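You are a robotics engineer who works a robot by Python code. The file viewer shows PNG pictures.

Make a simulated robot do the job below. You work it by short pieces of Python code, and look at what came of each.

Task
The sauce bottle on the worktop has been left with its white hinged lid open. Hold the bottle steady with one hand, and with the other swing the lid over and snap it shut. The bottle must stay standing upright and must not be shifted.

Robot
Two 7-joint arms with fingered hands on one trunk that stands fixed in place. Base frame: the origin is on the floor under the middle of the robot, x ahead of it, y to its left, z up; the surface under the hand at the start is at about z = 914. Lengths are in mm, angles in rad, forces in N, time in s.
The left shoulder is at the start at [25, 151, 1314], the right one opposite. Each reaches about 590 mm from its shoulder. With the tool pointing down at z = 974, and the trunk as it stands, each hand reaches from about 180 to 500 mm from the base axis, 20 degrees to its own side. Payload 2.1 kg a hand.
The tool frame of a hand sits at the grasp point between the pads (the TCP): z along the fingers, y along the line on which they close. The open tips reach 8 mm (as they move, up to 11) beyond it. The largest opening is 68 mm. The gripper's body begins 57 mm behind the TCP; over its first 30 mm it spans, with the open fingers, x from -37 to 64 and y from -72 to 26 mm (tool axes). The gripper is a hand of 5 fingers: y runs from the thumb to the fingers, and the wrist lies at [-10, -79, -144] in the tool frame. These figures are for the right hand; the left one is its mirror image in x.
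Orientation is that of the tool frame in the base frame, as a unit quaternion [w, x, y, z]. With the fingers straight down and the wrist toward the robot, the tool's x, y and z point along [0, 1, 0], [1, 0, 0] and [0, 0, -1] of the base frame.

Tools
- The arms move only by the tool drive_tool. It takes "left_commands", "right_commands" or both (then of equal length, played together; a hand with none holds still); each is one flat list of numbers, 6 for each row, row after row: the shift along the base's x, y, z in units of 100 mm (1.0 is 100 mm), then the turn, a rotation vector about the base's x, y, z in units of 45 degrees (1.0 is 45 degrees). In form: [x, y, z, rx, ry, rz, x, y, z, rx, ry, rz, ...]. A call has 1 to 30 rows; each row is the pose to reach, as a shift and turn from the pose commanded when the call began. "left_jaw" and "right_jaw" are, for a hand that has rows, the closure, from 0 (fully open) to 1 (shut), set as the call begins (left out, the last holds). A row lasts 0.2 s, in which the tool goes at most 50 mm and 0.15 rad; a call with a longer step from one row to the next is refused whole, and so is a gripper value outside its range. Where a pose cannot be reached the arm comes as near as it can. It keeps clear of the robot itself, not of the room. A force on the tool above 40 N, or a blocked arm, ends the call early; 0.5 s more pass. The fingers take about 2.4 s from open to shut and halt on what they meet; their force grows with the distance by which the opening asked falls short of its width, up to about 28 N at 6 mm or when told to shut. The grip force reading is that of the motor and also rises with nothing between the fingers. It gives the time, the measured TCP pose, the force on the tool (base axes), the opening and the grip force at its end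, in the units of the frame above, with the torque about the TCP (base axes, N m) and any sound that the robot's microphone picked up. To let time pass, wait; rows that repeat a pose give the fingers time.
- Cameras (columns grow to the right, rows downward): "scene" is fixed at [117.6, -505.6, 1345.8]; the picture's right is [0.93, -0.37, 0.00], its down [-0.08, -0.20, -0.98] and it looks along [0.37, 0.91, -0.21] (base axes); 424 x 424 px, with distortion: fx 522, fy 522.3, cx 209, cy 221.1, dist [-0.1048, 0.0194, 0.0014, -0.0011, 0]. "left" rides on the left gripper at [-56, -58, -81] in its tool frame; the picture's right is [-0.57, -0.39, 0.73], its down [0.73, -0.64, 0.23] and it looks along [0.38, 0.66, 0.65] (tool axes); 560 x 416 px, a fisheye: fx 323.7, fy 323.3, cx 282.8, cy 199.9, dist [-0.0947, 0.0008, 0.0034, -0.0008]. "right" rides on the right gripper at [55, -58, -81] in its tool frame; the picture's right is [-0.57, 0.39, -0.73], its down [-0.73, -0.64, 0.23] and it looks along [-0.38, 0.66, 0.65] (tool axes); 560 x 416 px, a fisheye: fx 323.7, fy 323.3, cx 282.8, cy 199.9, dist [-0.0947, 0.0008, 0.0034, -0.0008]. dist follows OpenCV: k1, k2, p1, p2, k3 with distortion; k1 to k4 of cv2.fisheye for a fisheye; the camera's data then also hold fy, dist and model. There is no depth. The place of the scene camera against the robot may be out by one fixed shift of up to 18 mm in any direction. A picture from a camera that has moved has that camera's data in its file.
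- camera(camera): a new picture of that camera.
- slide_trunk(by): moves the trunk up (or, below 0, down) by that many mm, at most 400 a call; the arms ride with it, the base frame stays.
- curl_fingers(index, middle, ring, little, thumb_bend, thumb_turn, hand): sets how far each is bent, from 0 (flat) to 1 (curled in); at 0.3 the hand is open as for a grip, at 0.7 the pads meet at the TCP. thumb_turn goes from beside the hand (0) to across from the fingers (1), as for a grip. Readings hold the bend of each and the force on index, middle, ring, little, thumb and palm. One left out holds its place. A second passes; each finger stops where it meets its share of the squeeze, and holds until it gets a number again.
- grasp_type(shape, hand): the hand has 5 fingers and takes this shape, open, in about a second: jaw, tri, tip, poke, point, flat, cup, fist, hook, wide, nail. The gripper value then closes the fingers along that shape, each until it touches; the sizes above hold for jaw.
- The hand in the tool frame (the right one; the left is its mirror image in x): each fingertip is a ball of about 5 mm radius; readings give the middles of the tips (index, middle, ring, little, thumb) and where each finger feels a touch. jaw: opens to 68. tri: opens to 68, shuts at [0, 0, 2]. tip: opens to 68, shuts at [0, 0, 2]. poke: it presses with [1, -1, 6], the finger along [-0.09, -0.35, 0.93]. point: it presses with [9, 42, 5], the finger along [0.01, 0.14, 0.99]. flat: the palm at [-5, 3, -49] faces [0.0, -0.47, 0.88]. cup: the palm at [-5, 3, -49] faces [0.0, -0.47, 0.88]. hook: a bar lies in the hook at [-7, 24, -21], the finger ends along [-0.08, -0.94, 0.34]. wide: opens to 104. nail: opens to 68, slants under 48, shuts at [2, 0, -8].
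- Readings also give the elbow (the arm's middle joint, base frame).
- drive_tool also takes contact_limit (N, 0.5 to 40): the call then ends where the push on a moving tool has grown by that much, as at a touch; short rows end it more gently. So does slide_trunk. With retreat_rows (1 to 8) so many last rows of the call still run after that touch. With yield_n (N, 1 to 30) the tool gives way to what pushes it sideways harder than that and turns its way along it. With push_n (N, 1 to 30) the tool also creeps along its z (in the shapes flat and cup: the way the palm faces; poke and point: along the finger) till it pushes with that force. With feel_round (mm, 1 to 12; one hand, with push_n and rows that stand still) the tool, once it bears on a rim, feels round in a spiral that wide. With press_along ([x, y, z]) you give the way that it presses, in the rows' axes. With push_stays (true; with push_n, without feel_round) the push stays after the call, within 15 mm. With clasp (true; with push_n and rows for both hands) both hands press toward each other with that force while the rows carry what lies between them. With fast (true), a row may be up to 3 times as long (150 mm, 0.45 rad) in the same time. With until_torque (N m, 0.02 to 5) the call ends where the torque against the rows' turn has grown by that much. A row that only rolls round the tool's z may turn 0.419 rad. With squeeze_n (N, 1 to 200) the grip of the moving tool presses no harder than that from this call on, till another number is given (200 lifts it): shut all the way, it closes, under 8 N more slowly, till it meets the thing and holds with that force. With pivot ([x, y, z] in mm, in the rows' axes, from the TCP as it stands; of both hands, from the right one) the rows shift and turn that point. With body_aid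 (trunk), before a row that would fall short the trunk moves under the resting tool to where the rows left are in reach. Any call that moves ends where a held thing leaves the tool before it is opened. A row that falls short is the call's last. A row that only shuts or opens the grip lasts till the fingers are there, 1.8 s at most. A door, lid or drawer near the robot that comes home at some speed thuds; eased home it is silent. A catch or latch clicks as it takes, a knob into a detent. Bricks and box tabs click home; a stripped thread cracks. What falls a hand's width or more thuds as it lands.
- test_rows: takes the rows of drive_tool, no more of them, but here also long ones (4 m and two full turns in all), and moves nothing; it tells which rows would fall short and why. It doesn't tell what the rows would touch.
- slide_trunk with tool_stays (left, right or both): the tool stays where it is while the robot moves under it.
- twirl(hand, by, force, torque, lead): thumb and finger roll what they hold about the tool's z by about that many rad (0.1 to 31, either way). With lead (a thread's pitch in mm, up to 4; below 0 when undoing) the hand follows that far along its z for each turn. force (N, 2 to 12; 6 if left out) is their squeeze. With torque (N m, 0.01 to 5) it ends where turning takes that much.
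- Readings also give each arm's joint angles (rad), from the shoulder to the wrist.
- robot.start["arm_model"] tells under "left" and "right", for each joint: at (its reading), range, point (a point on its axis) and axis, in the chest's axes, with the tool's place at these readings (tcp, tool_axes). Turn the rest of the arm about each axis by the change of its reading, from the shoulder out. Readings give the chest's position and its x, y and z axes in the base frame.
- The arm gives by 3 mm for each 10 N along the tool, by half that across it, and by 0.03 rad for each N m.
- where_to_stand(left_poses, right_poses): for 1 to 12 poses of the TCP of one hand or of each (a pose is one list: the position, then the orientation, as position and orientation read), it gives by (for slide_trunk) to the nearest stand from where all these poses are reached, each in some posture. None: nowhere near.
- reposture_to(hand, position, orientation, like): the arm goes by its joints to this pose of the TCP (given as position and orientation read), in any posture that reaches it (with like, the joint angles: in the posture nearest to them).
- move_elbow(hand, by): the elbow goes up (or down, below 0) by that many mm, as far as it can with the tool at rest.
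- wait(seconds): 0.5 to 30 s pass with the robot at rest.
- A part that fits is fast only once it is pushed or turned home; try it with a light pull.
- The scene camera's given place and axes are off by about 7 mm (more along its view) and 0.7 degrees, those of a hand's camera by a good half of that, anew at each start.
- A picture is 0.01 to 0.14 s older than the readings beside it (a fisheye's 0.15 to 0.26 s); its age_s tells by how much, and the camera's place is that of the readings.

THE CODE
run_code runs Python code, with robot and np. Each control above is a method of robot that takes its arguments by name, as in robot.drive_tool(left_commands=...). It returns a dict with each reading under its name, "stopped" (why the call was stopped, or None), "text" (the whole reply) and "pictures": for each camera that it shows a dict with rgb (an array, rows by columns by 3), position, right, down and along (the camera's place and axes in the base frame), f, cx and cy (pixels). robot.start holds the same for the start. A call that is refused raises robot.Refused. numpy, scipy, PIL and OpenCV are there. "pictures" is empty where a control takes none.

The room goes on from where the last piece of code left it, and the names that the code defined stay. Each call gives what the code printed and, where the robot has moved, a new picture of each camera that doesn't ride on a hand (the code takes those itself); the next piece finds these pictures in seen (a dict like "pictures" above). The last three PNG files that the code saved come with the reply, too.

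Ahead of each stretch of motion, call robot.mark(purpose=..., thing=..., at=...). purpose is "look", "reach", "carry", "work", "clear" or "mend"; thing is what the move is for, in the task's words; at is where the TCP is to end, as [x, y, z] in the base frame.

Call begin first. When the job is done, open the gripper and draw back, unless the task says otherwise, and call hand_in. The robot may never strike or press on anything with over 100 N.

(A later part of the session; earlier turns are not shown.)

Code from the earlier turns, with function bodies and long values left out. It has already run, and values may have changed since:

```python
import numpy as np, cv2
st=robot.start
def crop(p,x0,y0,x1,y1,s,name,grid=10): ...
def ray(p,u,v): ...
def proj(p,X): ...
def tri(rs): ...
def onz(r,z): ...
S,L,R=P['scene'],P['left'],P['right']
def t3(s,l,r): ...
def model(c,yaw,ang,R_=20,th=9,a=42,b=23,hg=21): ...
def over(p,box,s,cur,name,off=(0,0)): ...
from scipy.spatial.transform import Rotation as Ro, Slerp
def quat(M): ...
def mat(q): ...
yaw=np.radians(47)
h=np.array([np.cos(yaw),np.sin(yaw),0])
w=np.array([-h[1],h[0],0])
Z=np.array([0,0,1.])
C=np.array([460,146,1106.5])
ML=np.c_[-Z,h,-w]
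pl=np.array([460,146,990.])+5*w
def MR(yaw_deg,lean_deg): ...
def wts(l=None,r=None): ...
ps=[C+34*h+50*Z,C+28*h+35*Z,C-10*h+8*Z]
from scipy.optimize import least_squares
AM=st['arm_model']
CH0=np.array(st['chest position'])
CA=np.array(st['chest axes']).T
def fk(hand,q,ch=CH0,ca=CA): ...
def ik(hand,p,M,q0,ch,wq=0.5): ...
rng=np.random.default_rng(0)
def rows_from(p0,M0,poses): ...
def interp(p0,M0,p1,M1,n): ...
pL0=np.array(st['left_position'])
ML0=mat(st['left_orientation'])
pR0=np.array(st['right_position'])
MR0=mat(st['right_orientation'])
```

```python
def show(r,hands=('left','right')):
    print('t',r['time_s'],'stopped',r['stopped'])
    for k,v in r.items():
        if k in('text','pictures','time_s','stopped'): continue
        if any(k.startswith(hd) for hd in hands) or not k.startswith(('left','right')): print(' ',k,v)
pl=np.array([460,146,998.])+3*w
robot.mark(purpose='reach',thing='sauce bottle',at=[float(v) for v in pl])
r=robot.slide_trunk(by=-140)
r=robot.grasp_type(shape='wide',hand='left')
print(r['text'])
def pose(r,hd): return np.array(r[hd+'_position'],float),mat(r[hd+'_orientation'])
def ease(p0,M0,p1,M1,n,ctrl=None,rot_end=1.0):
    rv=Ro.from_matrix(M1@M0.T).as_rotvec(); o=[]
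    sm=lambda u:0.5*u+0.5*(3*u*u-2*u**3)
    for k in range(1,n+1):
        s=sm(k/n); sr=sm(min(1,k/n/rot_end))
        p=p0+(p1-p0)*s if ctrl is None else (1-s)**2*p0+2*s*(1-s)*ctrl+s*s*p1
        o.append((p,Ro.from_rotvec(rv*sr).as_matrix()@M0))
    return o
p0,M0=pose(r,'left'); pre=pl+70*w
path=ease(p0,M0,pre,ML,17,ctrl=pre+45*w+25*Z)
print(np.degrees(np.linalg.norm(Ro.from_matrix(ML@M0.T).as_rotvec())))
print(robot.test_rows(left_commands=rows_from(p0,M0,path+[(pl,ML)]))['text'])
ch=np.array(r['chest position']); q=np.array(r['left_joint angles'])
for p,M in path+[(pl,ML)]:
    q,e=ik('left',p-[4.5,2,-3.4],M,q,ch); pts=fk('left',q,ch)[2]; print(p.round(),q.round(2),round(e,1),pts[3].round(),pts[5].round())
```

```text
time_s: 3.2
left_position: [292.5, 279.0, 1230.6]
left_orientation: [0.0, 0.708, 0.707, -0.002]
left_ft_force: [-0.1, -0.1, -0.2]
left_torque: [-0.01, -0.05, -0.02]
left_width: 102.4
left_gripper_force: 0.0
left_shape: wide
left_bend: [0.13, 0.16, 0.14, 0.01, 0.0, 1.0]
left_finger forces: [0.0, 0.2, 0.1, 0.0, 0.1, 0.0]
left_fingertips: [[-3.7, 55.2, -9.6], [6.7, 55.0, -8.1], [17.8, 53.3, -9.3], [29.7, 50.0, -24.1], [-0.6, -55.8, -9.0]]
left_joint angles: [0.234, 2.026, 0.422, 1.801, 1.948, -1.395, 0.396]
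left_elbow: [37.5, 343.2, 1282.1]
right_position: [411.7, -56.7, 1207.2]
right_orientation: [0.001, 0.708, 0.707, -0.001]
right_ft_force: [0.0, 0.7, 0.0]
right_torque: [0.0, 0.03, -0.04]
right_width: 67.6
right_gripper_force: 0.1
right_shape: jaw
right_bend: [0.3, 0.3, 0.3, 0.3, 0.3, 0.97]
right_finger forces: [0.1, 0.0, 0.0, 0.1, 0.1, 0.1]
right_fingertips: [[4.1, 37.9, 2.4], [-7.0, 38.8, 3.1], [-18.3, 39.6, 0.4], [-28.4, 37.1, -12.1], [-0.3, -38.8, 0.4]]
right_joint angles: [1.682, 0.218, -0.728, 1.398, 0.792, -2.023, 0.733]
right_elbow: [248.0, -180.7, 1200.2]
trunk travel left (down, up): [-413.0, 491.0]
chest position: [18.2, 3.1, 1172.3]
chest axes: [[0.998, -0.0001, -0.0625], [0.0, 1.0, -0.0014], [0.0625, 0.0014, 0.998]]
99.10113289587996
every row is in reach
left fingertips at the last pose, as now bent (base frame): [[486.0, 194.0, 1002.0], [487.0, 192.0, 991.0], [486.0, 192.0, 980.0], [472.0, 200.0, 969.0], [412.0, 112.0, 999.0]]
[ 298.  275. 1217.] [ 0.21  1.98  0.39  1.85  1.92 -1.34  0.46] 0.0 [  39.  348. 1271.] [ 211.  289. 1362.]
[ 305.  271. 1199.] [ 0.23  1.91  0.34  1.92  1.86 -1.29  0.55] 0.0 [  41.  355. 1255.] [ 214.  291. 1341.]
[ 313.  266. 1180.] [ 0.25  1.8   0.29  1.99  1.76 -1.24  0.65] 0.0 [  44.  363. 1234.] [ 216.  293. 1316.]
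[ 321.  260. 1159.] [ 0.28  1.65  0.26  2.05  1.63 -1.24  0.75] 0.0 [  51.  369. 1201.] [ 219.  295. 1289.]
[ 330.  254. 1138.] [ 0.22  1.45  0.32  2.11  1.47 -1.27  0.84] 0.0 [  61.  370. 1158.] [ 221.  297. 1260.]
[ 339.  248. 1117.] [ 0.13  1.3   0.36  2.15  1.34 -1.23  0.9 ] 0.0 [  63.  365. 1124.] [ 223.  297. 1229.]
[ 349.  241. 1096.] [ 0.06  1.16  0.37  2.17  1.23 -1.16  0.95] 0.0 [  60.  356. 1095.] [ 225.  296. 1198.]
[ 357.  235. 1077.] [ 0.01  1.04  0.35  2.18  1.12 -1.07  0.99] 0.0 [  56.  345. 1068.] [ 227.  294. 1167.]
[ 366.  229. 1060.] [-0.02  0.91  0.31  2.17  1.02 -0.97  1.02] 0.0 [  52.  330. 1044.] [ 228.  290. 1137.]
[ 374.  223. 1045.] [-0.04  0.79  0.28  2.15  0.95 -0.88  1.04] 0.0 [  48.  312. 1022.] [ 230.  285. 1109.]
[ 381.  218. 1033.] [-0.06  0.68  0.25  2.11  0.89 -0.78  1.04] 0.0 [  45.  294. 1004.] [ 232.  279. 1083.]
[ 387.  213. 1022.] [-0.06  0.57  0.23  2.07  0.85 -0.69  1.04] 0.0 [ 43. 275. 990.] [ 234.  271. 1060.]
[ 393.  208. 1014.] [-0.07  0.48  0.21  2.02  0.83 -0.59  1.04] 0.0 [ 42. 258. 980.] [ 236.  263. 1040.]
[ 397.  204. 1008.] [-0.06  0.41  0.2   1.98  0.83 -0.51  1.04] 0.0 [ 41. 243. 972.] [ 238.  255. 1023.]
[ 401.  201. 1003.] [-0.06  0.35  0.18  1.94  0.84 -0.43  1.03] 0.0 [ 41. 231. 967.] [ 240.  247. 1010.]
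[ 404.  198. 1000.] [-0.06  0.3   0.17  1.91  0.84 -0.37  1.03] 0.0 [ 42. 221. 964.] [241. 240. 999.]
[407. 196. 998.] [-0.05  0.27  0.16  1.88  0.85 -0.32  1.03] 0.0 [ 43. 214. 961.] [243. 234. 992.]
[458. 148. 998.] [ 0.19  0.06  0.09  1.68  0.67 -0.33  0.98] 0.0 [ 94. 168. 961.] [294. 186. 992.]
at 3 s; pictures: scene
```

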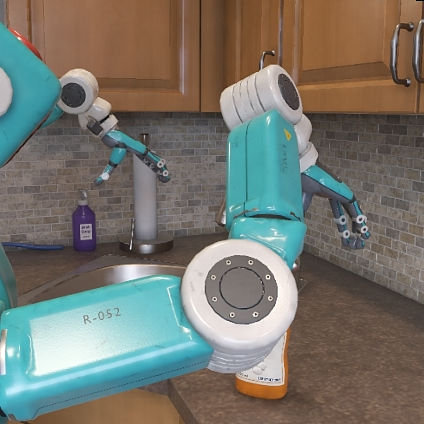

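```python
def cam(c):
    return robot.camera(camera=c)['pictures'][c]
L1,R1=cam('left'),cam('right')
r=robot.drive_tool(left_commands=rows_from(p0,M0,path))
show(r)
L2=cam('left');R2=cam('right')
cur=model([460,146,1106.5],np.radians(47),np.radians(70),a=41,b=27.5)
def ring(zz,a=41,b=27.5,c=C,yaw=yaw,pw=2.6):
    h=np.array([np.cos(yaw),np.sin(yaw),0]); w=np.array([-h[1],h[0],0]); t=np.linspace(0,2*np.pi,90)[:,None]; se=lambda x:np.sign(x)*np.abs(x)**(2/pw)
    return np.array([c[0],c[1],zz])+b*se(np.cos(t))*h+a*se(np.sin(t))*w
over(L2,(0,0,560,416),2,cur+[ring(998)],'a.png')
def box(p,X,rad):
    u,v=proj(p,X)[0]; H,W=p['rgb'].shape[:2]
    return (int(max(0,min(W-2*rad,u-rad))),int(max(0,min(H-2*rad,v-rad))),int(min(W,max(2*rad,u+rad))),int(min(H,max(2*rad,v+rad))))
over(L1,box(L1,C,60),8,cur,'b.png')
over(R2,(0,0,560,416),2,cur,'c.png')
```

```text
t 7.5 stopped None
  left_position [405.4, 194.2, 998.5]
  left_orientation [0.658, 0.259, 0.658, -0.258]
  left_ft_force [-0.6, -0.1, 0.0]
  left_torque [0.01, -0.02, 0.01]
  left_width 103.8
  left_gripper_force 0.0
  left_shape wide
  left_bend [0.12, 0.14, 0.1, 0.0, 0.0, 1.0]
  left_finger forces [0.0, 0.1, 0.0, 0.1, 0.1, 0.0]
  left_fingertips [[-3.8, 55.7, -9.4], [6.8, 56.4, -8.5], [17.8, 57.3, -12.3], [30.3, 52.2, -25.7], [-0.2, -55.6, -10.1]]
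  left_joint angles [-0.017, 0.237, 0.187, 1.883, 0.925, -0.337, 0.929]
  left_elbow [42.5, 206.2, 957.7]
  right_position [411.7, -57.2, 1207.0]
  right_orientation [0.001, 0.708, 0.707, -0.001]
  right_ft_force [-0.1, 0.1, -0.4]
  right_torque [0.02, -0.02, -0.02]
  right_width 67.6
  right_gripper_force 0.1
  right_shape jaw
  right_bend [0.3, 0.3, 0.3, 0.3, 0.3, 0.97]
  right_finger forces [0.0, 0.0, 0.0, 0.1, 0.0, 0.0]
  right_fingertips [[4.1, 37.9, 2.4], [-7.0, 38.8, 3.1], [-18.3, 39.6, 0.4], [-28.4, 37.1, -12.1], [-0.3, -38.8, 0.4]]
  right_joint angles [1.682, 0.216, -0.728, 1.4, 0.792, -2.025, 0.735]
  right_elbow [249.3, -182.3, 1200.8]
  left joints allow a turn about the tool's z of [4.887, -2.793]
  trunk travel left (down, up) [-413.0, 491.0]
  chest position [17.8, 0.6, 1173.4]
  chest axes [[0.998, 0.0, -0.0627], [0.0, 1.0, -0.0006], [0.0627, 0.0006, 0.998]]
at 8 s; pictures: scene, a.png, b.png, c.png
```

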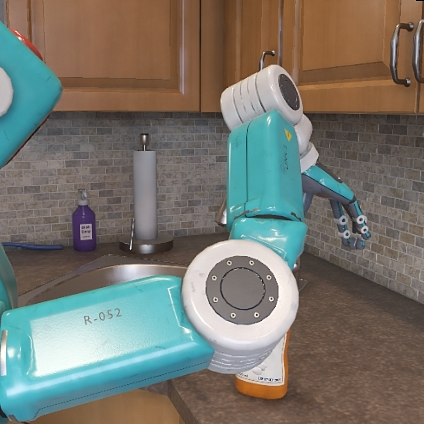

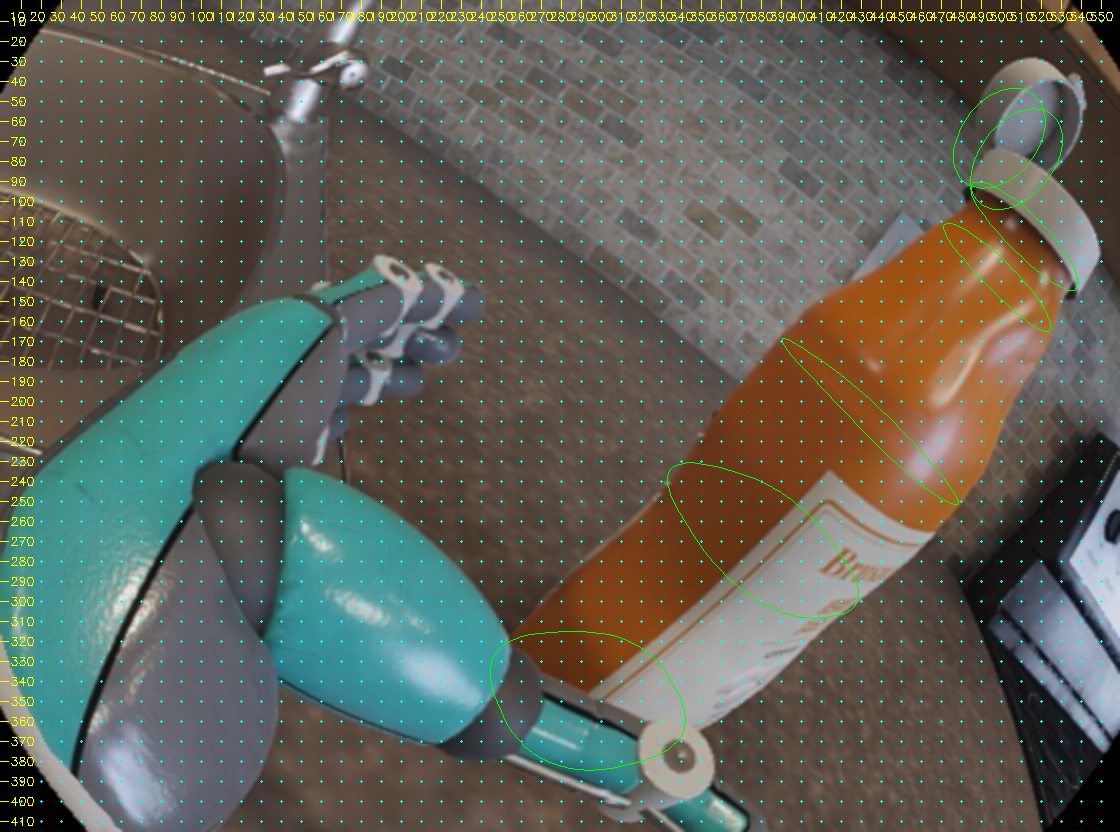

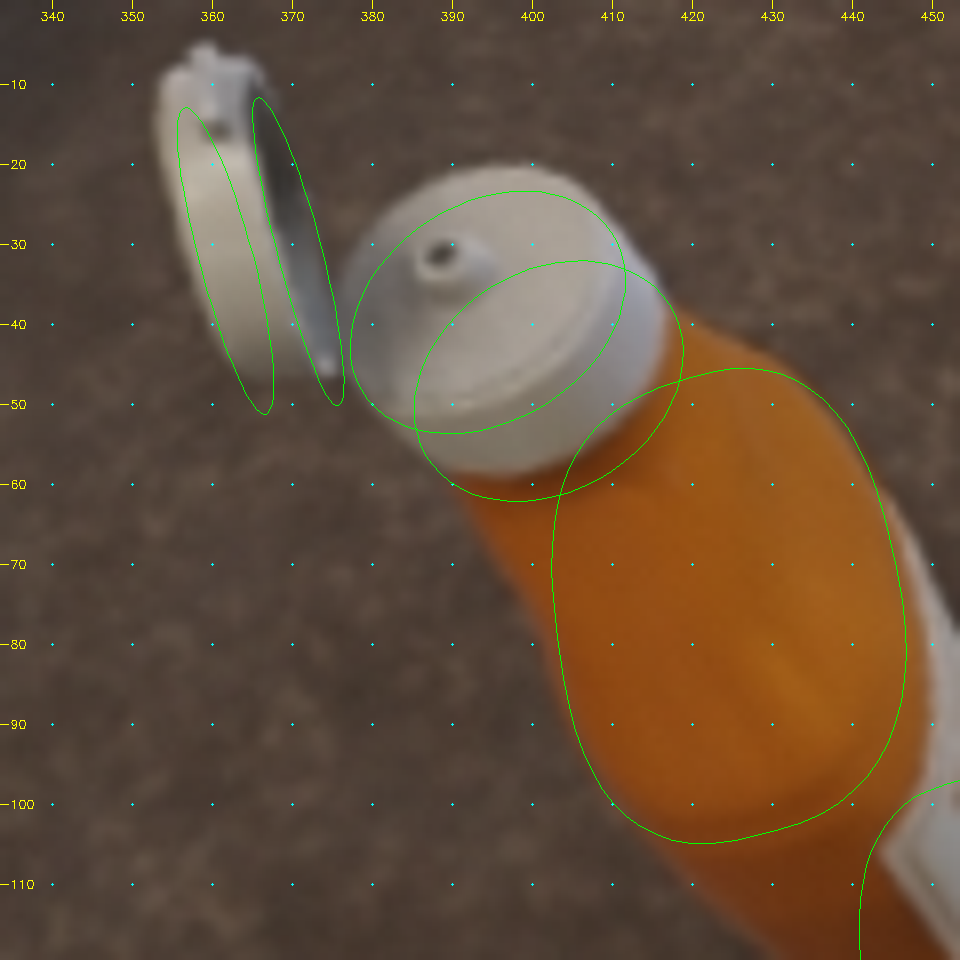

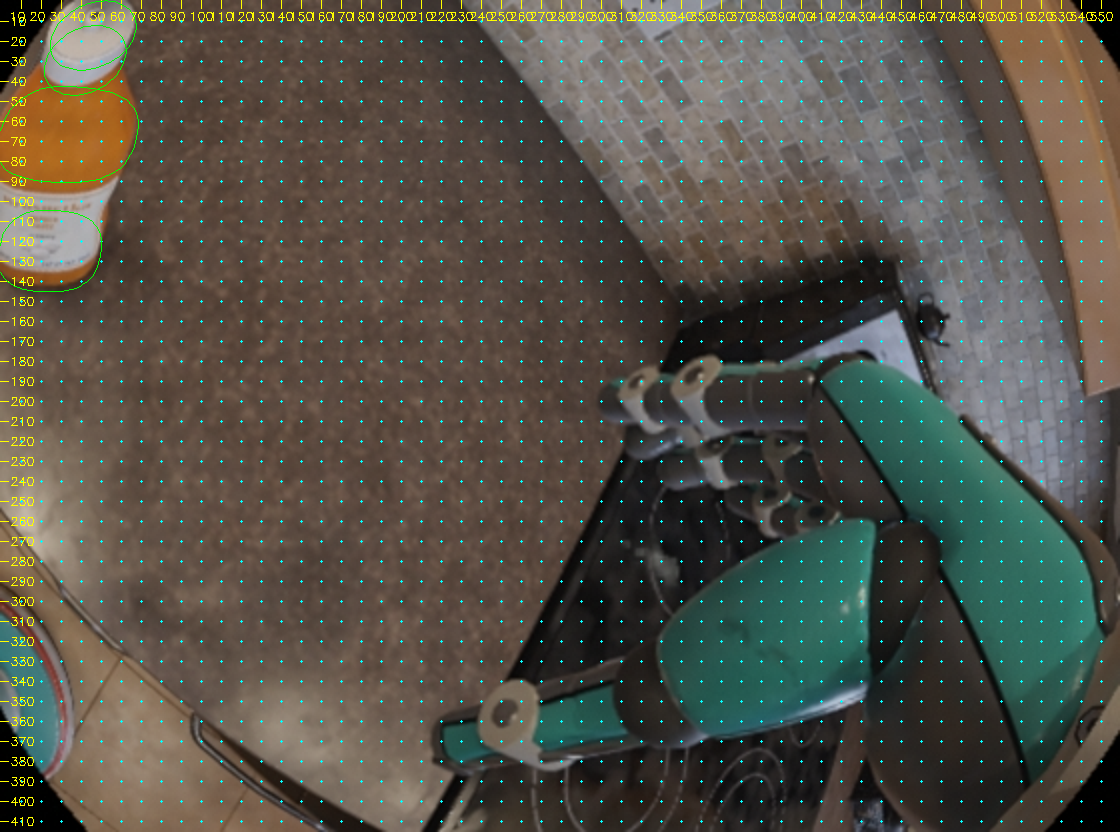

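```python
rL2=r
def tips(r,hd):
    p,M=pose(r,hd); return p+np.array(r[hd+'_fingertips'])@M.T
def balls(p,T,rad=5):
    o=[]
    for X in T:
        d=X-p['position']; d/=np.linalg.norm(d); u=np.cross(d,[.1,.2,1]);u/=np.linalg.norm(u);v=np.cross(d,u);t=np.linspace(0,2*np.pi,30)[:,None]
        o.append(X+rad*(np.cos(t)*u+np.sin(t)*v))
    return o
over(L2,(150,110,450,416),4,balls(L2,tips(r,'left')),'a.png')
crop(L2,460,15,560,160,7,'b.png')
over(L1,(0,0,560,416),2,balls(L1,p0+np.array([[-3.7, 55.2, -9.6], [6.7, 55.0, -8.1], [17.8, 53.3, -9.3], [29.7, 50.0, -24.1], [-0.6, -55.8, -9.0]])@M0.T),'c.png')
print(L2['position'],L1['position'])
```

```text
[ 304.3  205.9 1054.6] [ 233.5  222.8 1312.8]
at 8 s; pictures: a.png, b.png, c.png
```

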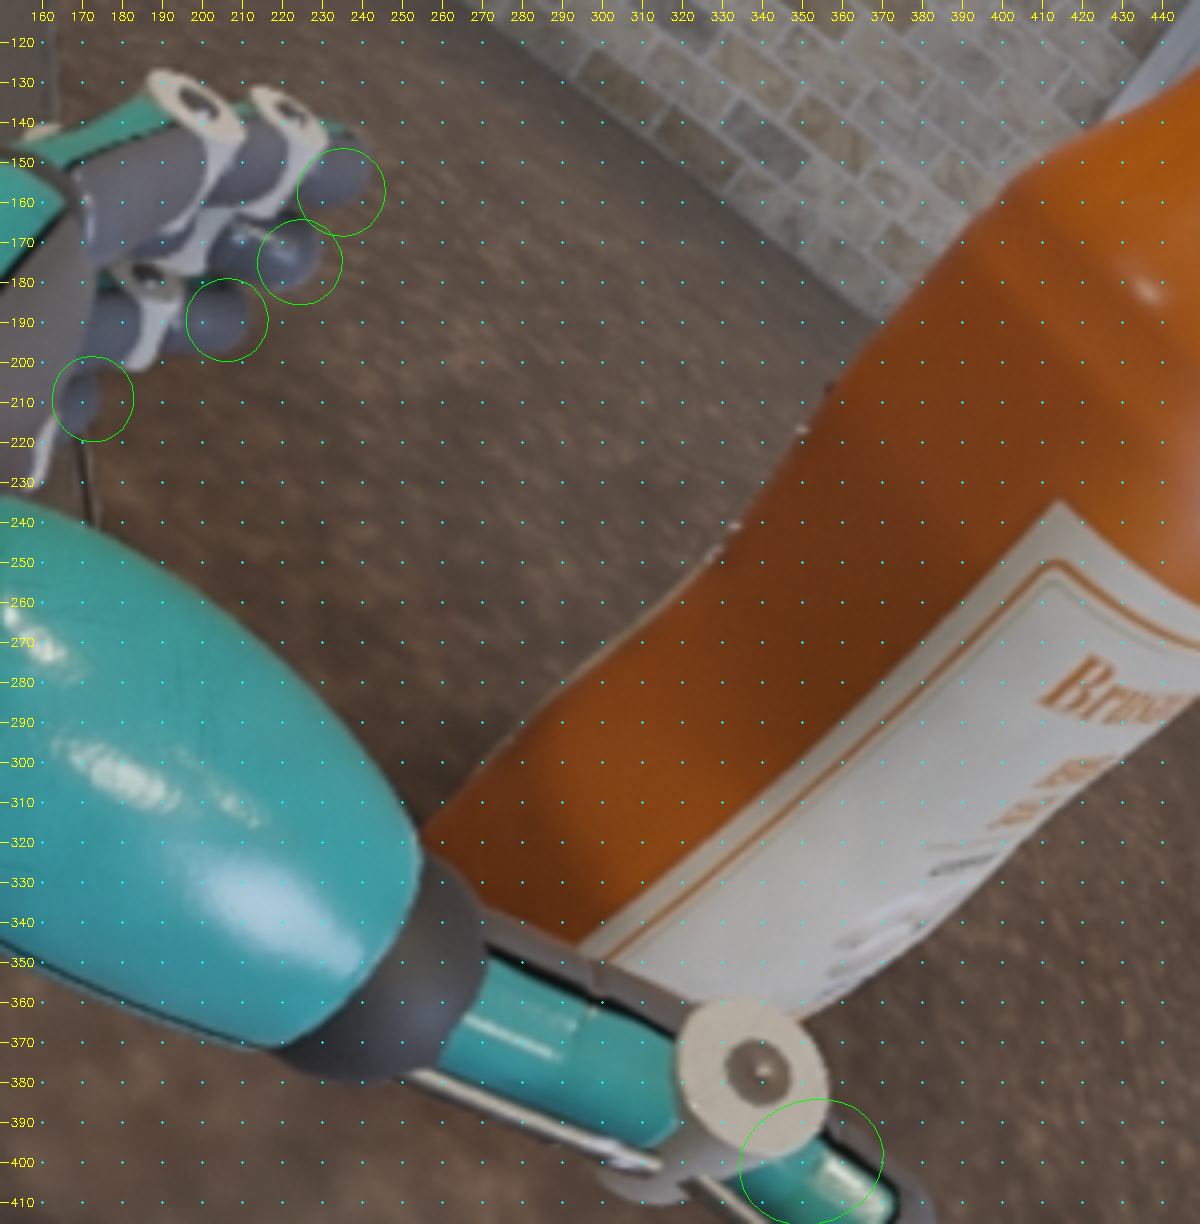

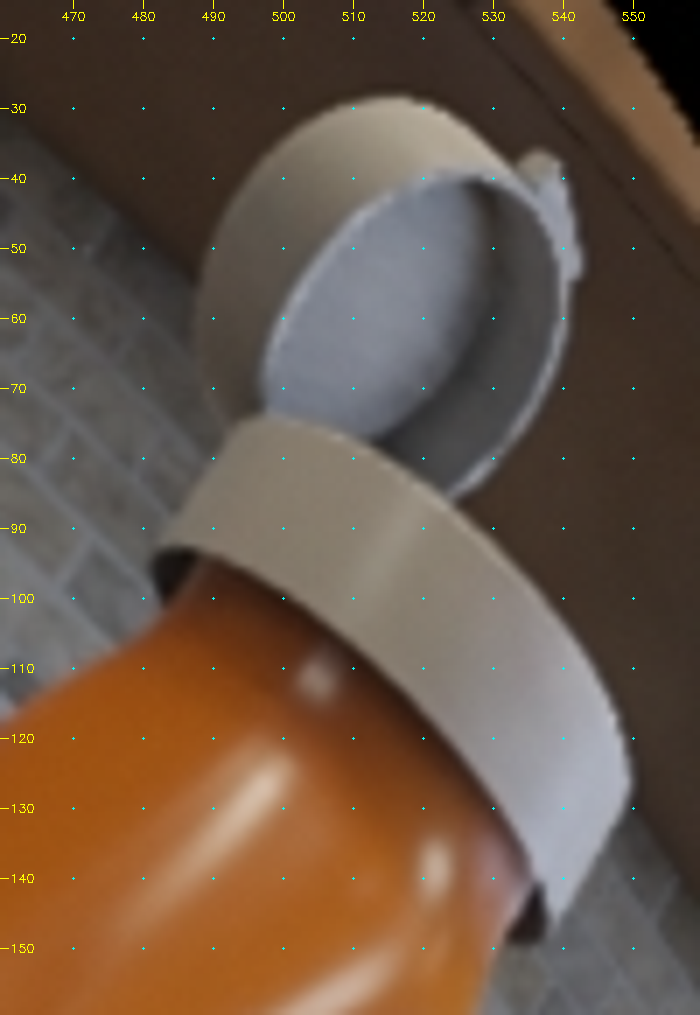

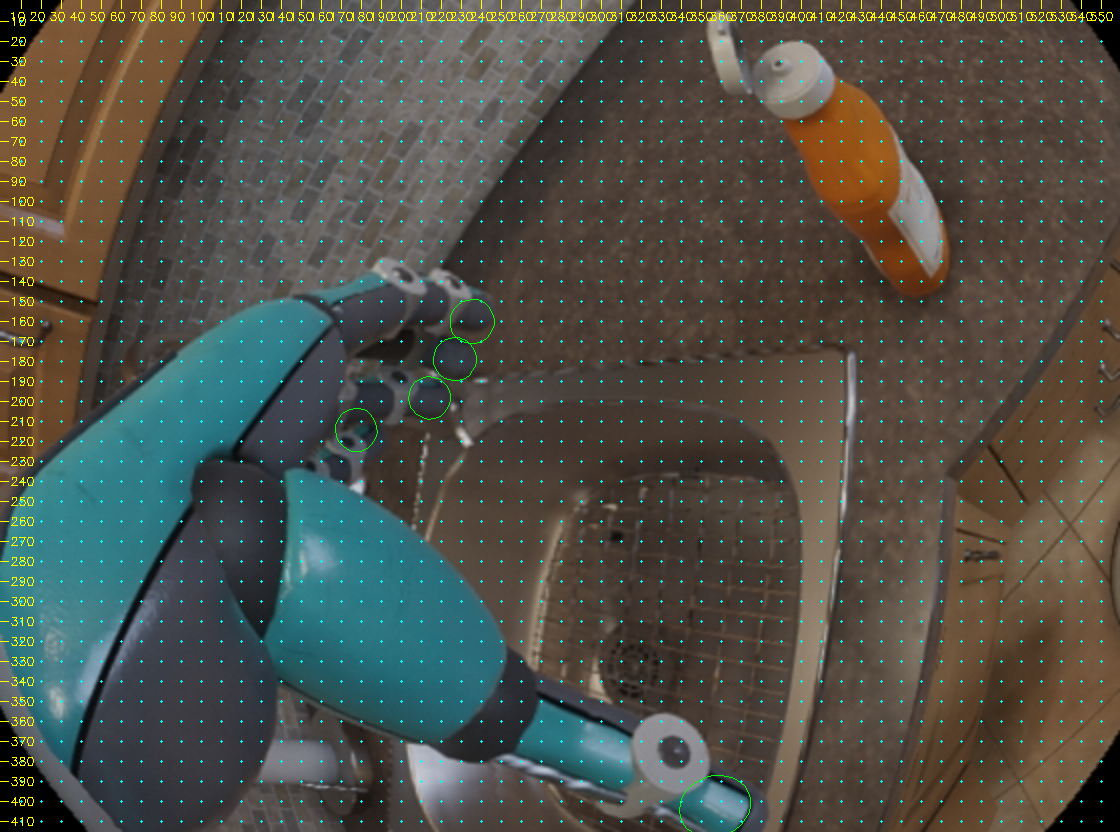

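```python
over(L,(200,150,400,400),4,balls(L,tips(st,'left')),'a.png')
over(R,(200,160,400,400),4,balls(R,tips(st,'right')),'b.png')
crop(R2,0,0,90,150,7,'c.png')
```

```text
at 8 s; pictures: a.png, b.png, c.png
```

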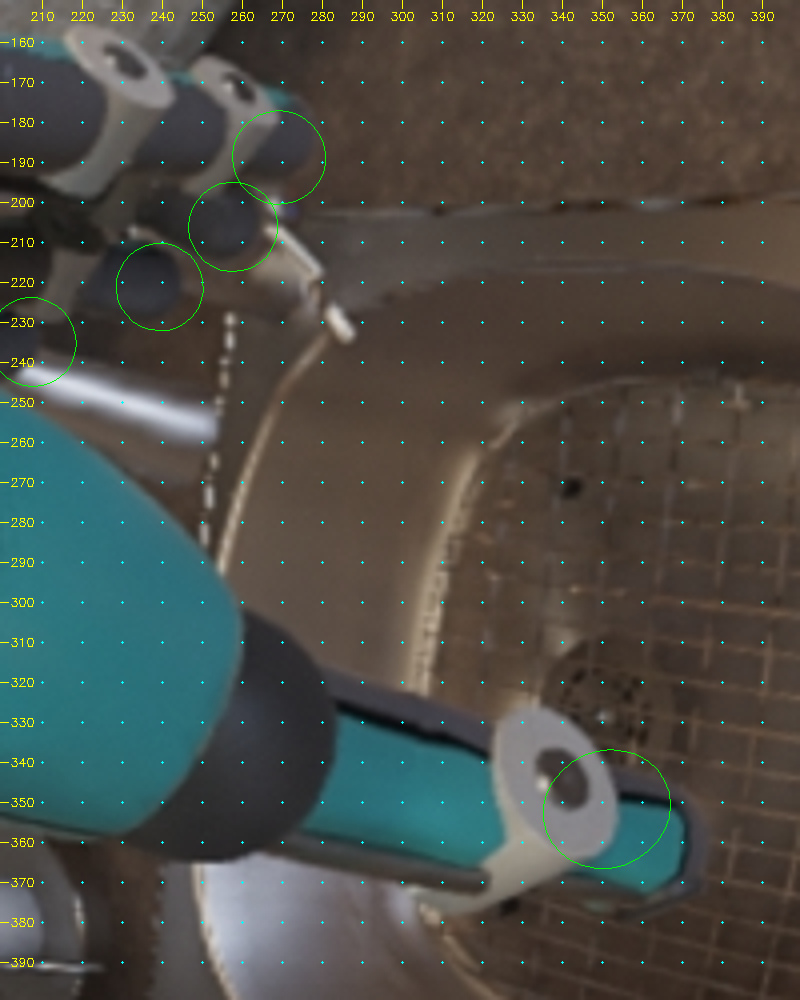

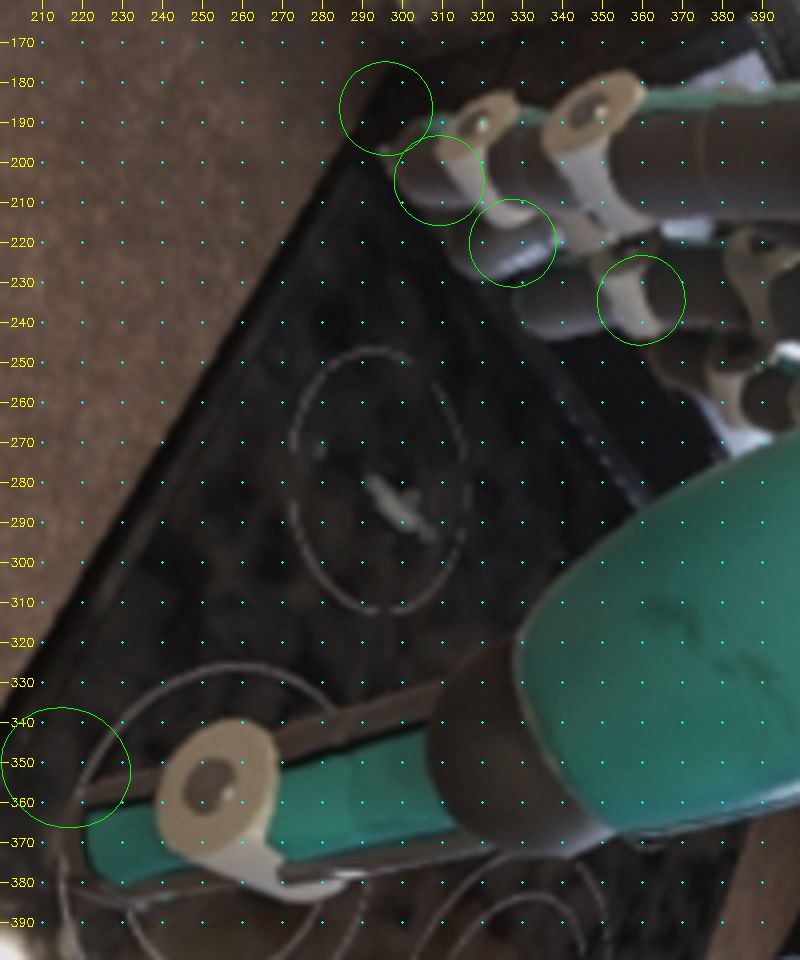

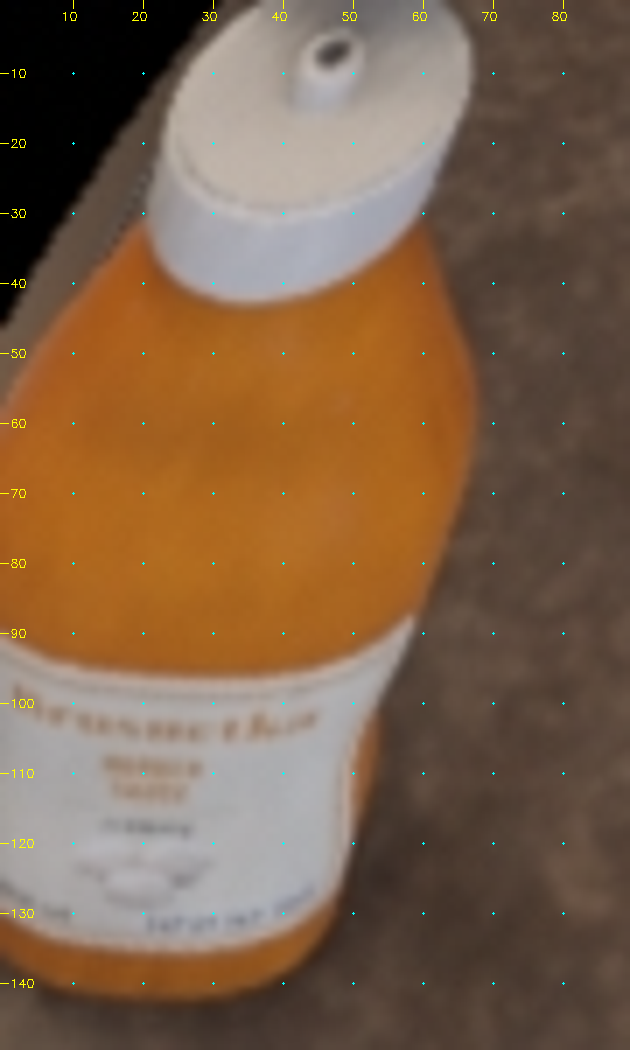

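```python
def adj(p,d):
    B=np.c_[p['right'],p['down'],p['along']]; B2=B@Ro.from_rotvec(np.radians(d[3:6])).as_matrix()
    q=dict(p); q['position']=np.array(p['position'])+B@d[:3]; q['right'],q['down'],q['along']=B2.T; return q
views={'S':(S,0),'L':(L,1),'L1':(L1,1),'L2':(L2,1),'R':(R,2),'R2':(R2,2)}
obs={'noz':{'S':(265,268.3),'L':(444.3,100.6),'R':(24.7,100.2),'L1':(388.5,31.3),'R2':(47,7)},
'tab':{'S':(266.5,243.3),'L':(428.3,86.5),'R':(29.2,75.7),'L1':(359.5,9.5),'L2':(538.5,44)},
'TL':{'S':(236.2,325),'L':(474.5,153.3),'L1':(443.5,105.5),'L2':(414.3,234.5)},
'BL':{'S':(235,376),'L':(485.3,173),'L1':(465.5,138)},
'TR':{'S':(286.3,331.7),'R':(43.5,144.5),'R2':(59,87)},
'cc':{'S':(168,377),'L':(490,247),'L1':(473,238)},
'ball':{'S':(292.5,266.5),'L2':(176,36.5)}}
names=list(obs)
X0=np.array([tri([ray(views[k][0],*v) for k,v in obs[n].items()])[0] for n in names])
tipobs=[('L',tips(st,'left')[[0,1,2,4]],[(267.5,184),(256,204),(236,220),(360,360)],[2.5,2.5,2.5,7]),('R',tips(st,'right')[[0,1,2,4]],[(307.5,200.5),(321,220.5),(337,235.5),(230,371)],[2.5,2.5,2.5,7])]
cobs=[('L2',0,[(498,74),(510,77),(520,83),(530,92),(540,103.5),(547,115),(549.5,126)]),('L2',1,[(481.5,96),(488,93),(500,98),(510,105),(520,115.5),(530,130),(537,144)]),
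('L2',2,[(497,68),(501,56),(510,45.5),(520,40),(530,39.5),(538,46),(540.5,58),(537,71),(530,81)]),('L2',3,[(488,65),(489,50),(497,37),(506,30.5),(515,28.3)]),
('L1',0,[(376.5,35),(382,27),(390,21.5),(398,20),(406,23),(409.5,31),(405,42),(397,48.5),(388,51)]),
('R2',0,[(23.3,18),(27,8),(27,27),(37,31),(50,28),(60,21.5),(67,9)])]
def unpack(x): return x[:18].reshape(3,6),x[18:18+3*len(names)].reshape(-1,3),x[18+3*len(names):]
def capcur(N,g):
    zc,Rr,hh,yw,an,th,hg=g
    h=np.array([np.cos(yw),np.sin(yw),0]); w=np.array([-h[1],h[0],0]); c=np.array([N[0],N[1],zc]); t=np.linspace(0,2*np.pi,120)[:,None]
    cur=[c+Rr*(np.cos(t)*h+np.sin(t)*w), c-hh*Z+Rr*(np.cos(t)*h+np.sin(t)*w)]
    H=c+hg*h; e=-h*np.cos(an)+Z*np.sin(an); n=h*np.sin(an)+Z*np.cos(an)
    for k in (0,th): cur.append(H+hg*e+k*n+Rr*(np.cos(t)*e+np.sin(t)*w))
    return cur
def pd(Q,pts):
    a=Q[:-1];d=Q[1:]-a;o=[]
    for p in pts:
        t=np.clip(((p-a)*d).sum(1)/(d*d).sum(1),0,1); D=np.linalg.norm(a+t[:,None]*d-p,axis=1); i=D.argmin(); v=p-a[i]; o.append(D[i]*np.sign(d[i,0]*v[1]-d[i,1]*v[0]))
    return o
def res(x):
    D,X,g=unpack(x); V={k:adj(p,D[i]) for k,(p,i) in views.items()}; o=[]
    for n,Xn in zip(names,X):
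        for k,v in obs[n].items(): o+=list((proj(V[k],Xn)[0]-v)/(1.5 if k=='L2' else 0.8))
    for k,T,u,s in tipobs: o+=list(((proj(V[k],T)-u)/np.array(s)[:,None]).ravel())
    cur=capcur(X[0],g)
    for k,i,pts in cobs: o+=pd(proj(V[k],cur[i]),np.array(pts,float))
    o+=list(D[0]/[10,10,12,.5,.5,.5])+list(D[1]/[3,3,3,.3,.3,.3])+list(D[2]/[3,3,3,.3,.3,.3])+[(X[names.index('cc')][2]-914)/2,(g[6]-21)/1]
    return np.array(o)
x0=np.r_[np.zeros(18),X0.ravel(),1115,20,14,np.radians(47),np.radians(70),9,21]
s=least_squares(res,x0,x_scale='jac'); D,X,g=unpack(s.x)
print(D.round(2));print(dict(zip(names,X.round(1).tolist())));print(g.round(2),np.degrees(g[3:5]),np.sqrt(np.mean(s.fun**2)),np.abs(s.fun).max())
print('sd',np.sqrt(np.diag(np.linalg.inv(s.jac.T@s.jac)))[18:21])
d=X[2]-X[4];print('label yaw',np.degrees(np.arctan2(d[1],d[0]))-90,np.linalg.norm(d))
cur=capcur(X[0],g)+[ring(zz,40,27,X[0],g[3]) for zz in(918,1045)]
over(adj(L2,D[1]),(230,0,560,416),3,cur,'a.png');over(adj(L1,D[1]),(340,0,490,160),6,cur,'b.png');over(adj(S,D[0]),(220,230,310,410),6,cur,'c.png')
```

```text
[[-9.   -5.15 -2.13 -0.1  -0.35 -0.4 ]
 [-0.81  0.45  4.47 -0.02  0.42 -0.2 ]
 [-4.29 -5.38  0.75  0.27 -0.27 -0.27]]
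{'noz': [455.2, 148.9, 1120.6], 'tab': [460.4, 154.2, 1156.8], 'TL': [420.1, 165.1, 1029.5], 'BL': [419.4, 165.3, 944.5], 'TR': [476.9, 115.7, 1030.2], 'cc': [334.7, 248.6, 915.1], 'ball': [723.6, 513.9, 987.0]}
[1.11454e+03 1.92900e+01 1.43500e+01 8.10000e-01 1.14000e+00 9.17000e+00
 2.17000e+01] [46.5549935  65.55302822] 0.6175568453454907 1.7928036731903114
sd [1.2824395  0.65040935 1.02604162]
label yaw 48.987946960773996 75.27517947275155
at 8 s; pictures: a.png, b.png, c.png
```

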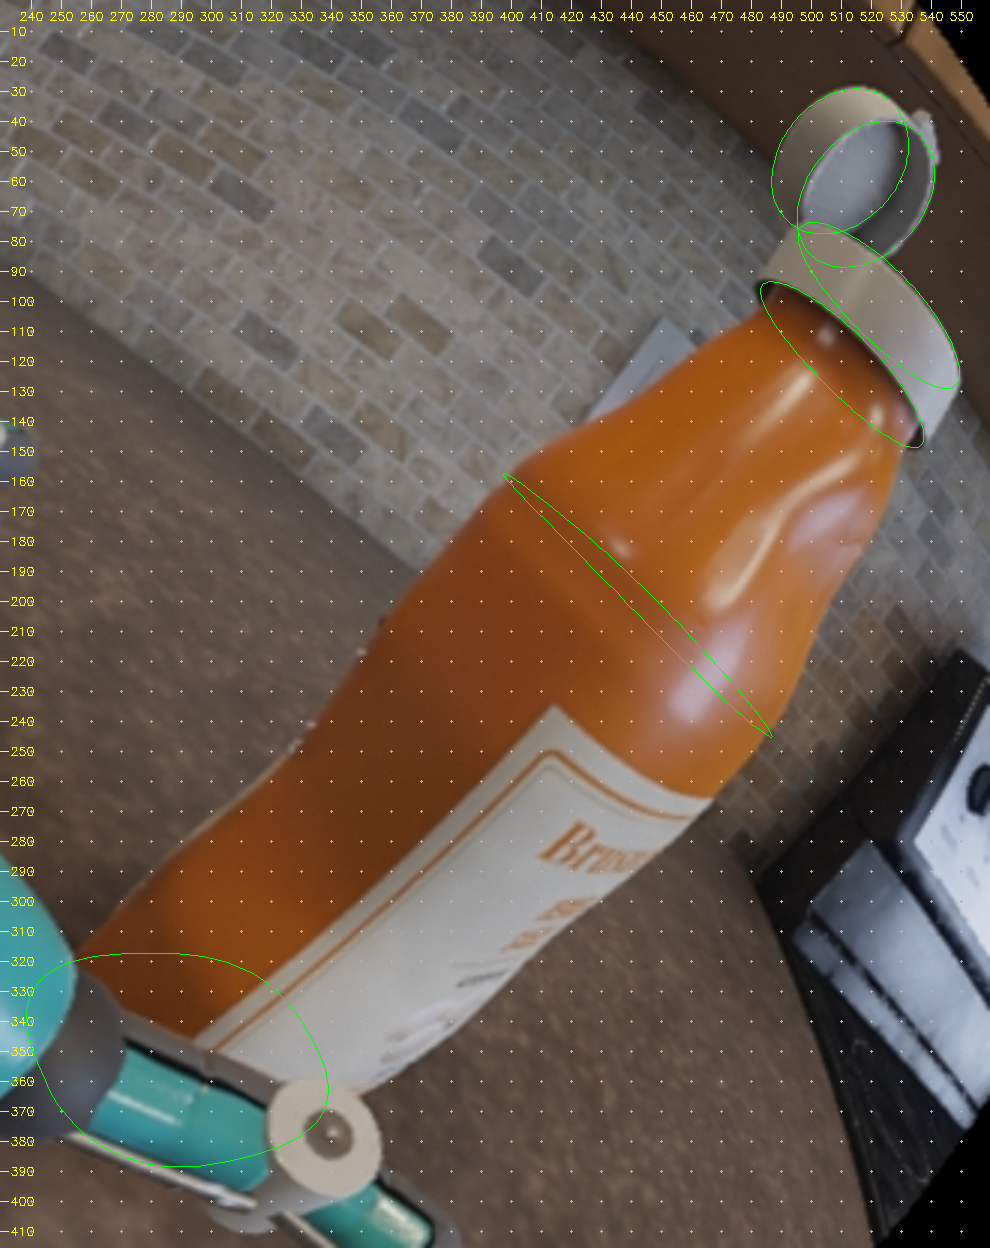

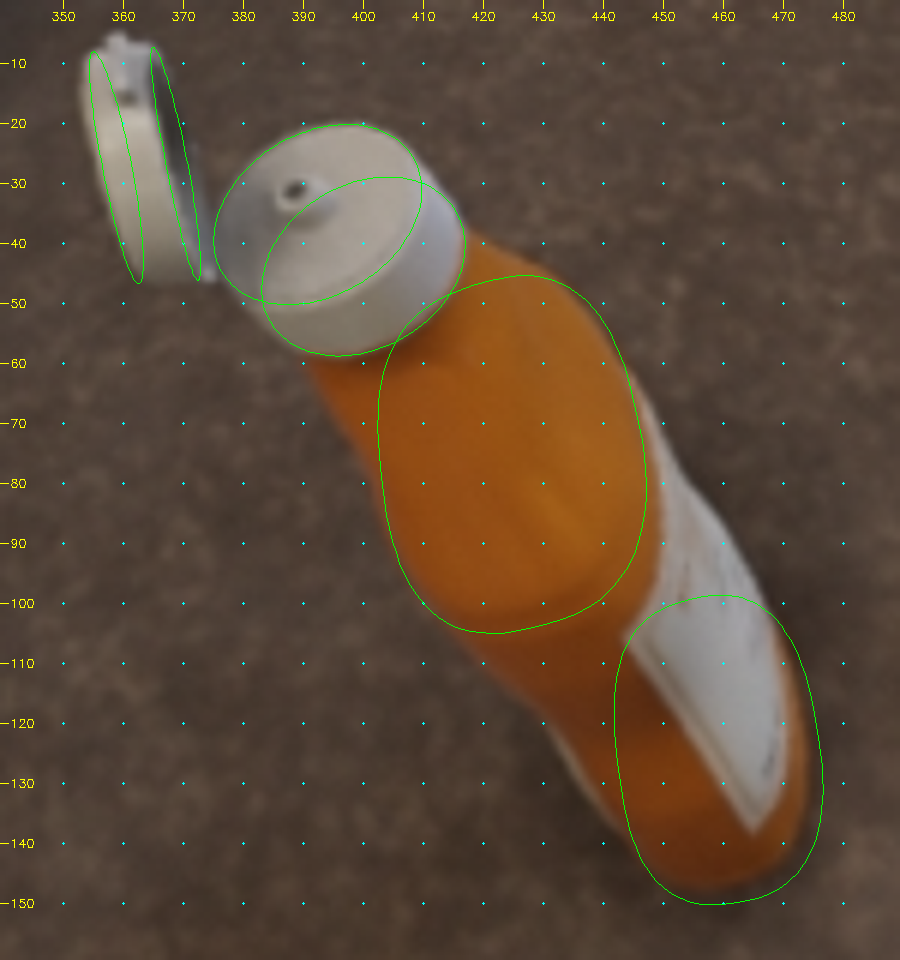

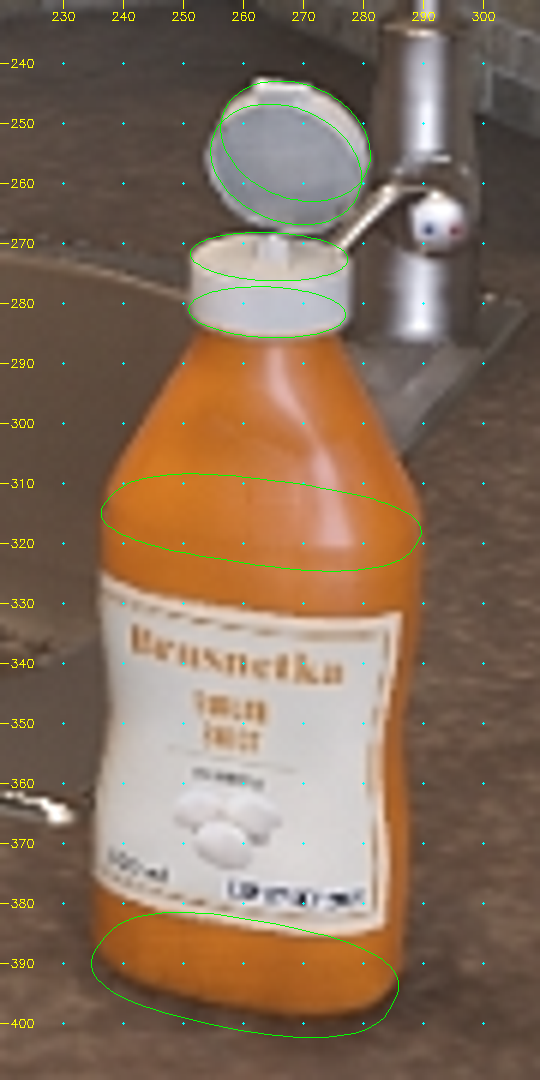

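```python
C=np.array([X[0][0],X[0][1],g[0]]); G=g.copy(); N0=X[0].copy(); X_0=X.copy()
pl=np.array([C[0],C[1],996.])+3*w
robot.mark(purpose='reach',thing='sauce bottle',at=[float(v) for v in pl])
p0,M0=pose(r,'left')
r=robot.drive_tool(left_commands=rows_from(p0,M0,ease(p0,M0,pl,ML,6)))
show(r,('left',))
L3=cam('left');R3=cam('right')
over(adj(L3,D[1]),(0,0,560,416),2,cur+[ring(996,38,25,C,yaw)]+balls(L3,X_0[2:4],1),'a.png')
over(adj(R3,D[2]),(0,0,120,170),6,cur+balls(R3,tips(r,'left')),'b.png')
```

```text
t 9.1 stopped None
  left_position [451.9, 149.7, 997.2]
  left_orientation [0.658, 0.259, 0.659, -0.257]
  left_ft_force [-0.6, 0.3, 0.1]
  left_torque [0.0, 0.01, 0.0]
  left_width 103.8
  left_gripper_force 0.1
  left_shape wide
  left_bend [0.12, 0.14, 0.1, 0.0, 0.0, 1.0]
  left_finger forces [0.0, 0.0, 0.0, 0.1, 0.0, 0.0]
  left_fingertips [[-3.8, 55.7, -9.4], [6.8, 56.4, -8.5], [17.8, 57.3, -12.3], [30.3, 52.2, -25.7], [-0.2, -55.6, -10.1]]
  left_joint angles [0.194, 0.087, 0.091, 1.688, 0.717, -0.314, 0.951]
  left_elbow [89.8, 169.9, 960.0]
  left joints allow a turn about the tool's z of [1.571, -2.967]
  trunk travel left (down, up) [-413.0, 491.0]
  chest position [17.5, 0.7, 1173.3]
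  chest axes [[0.998, 0.0, -0.0628], [0.0, 1.0, -0.0003], [0.0628, 0.0003, 0.998]]
at 9 s; pictures: scene, a.png, b.png
```

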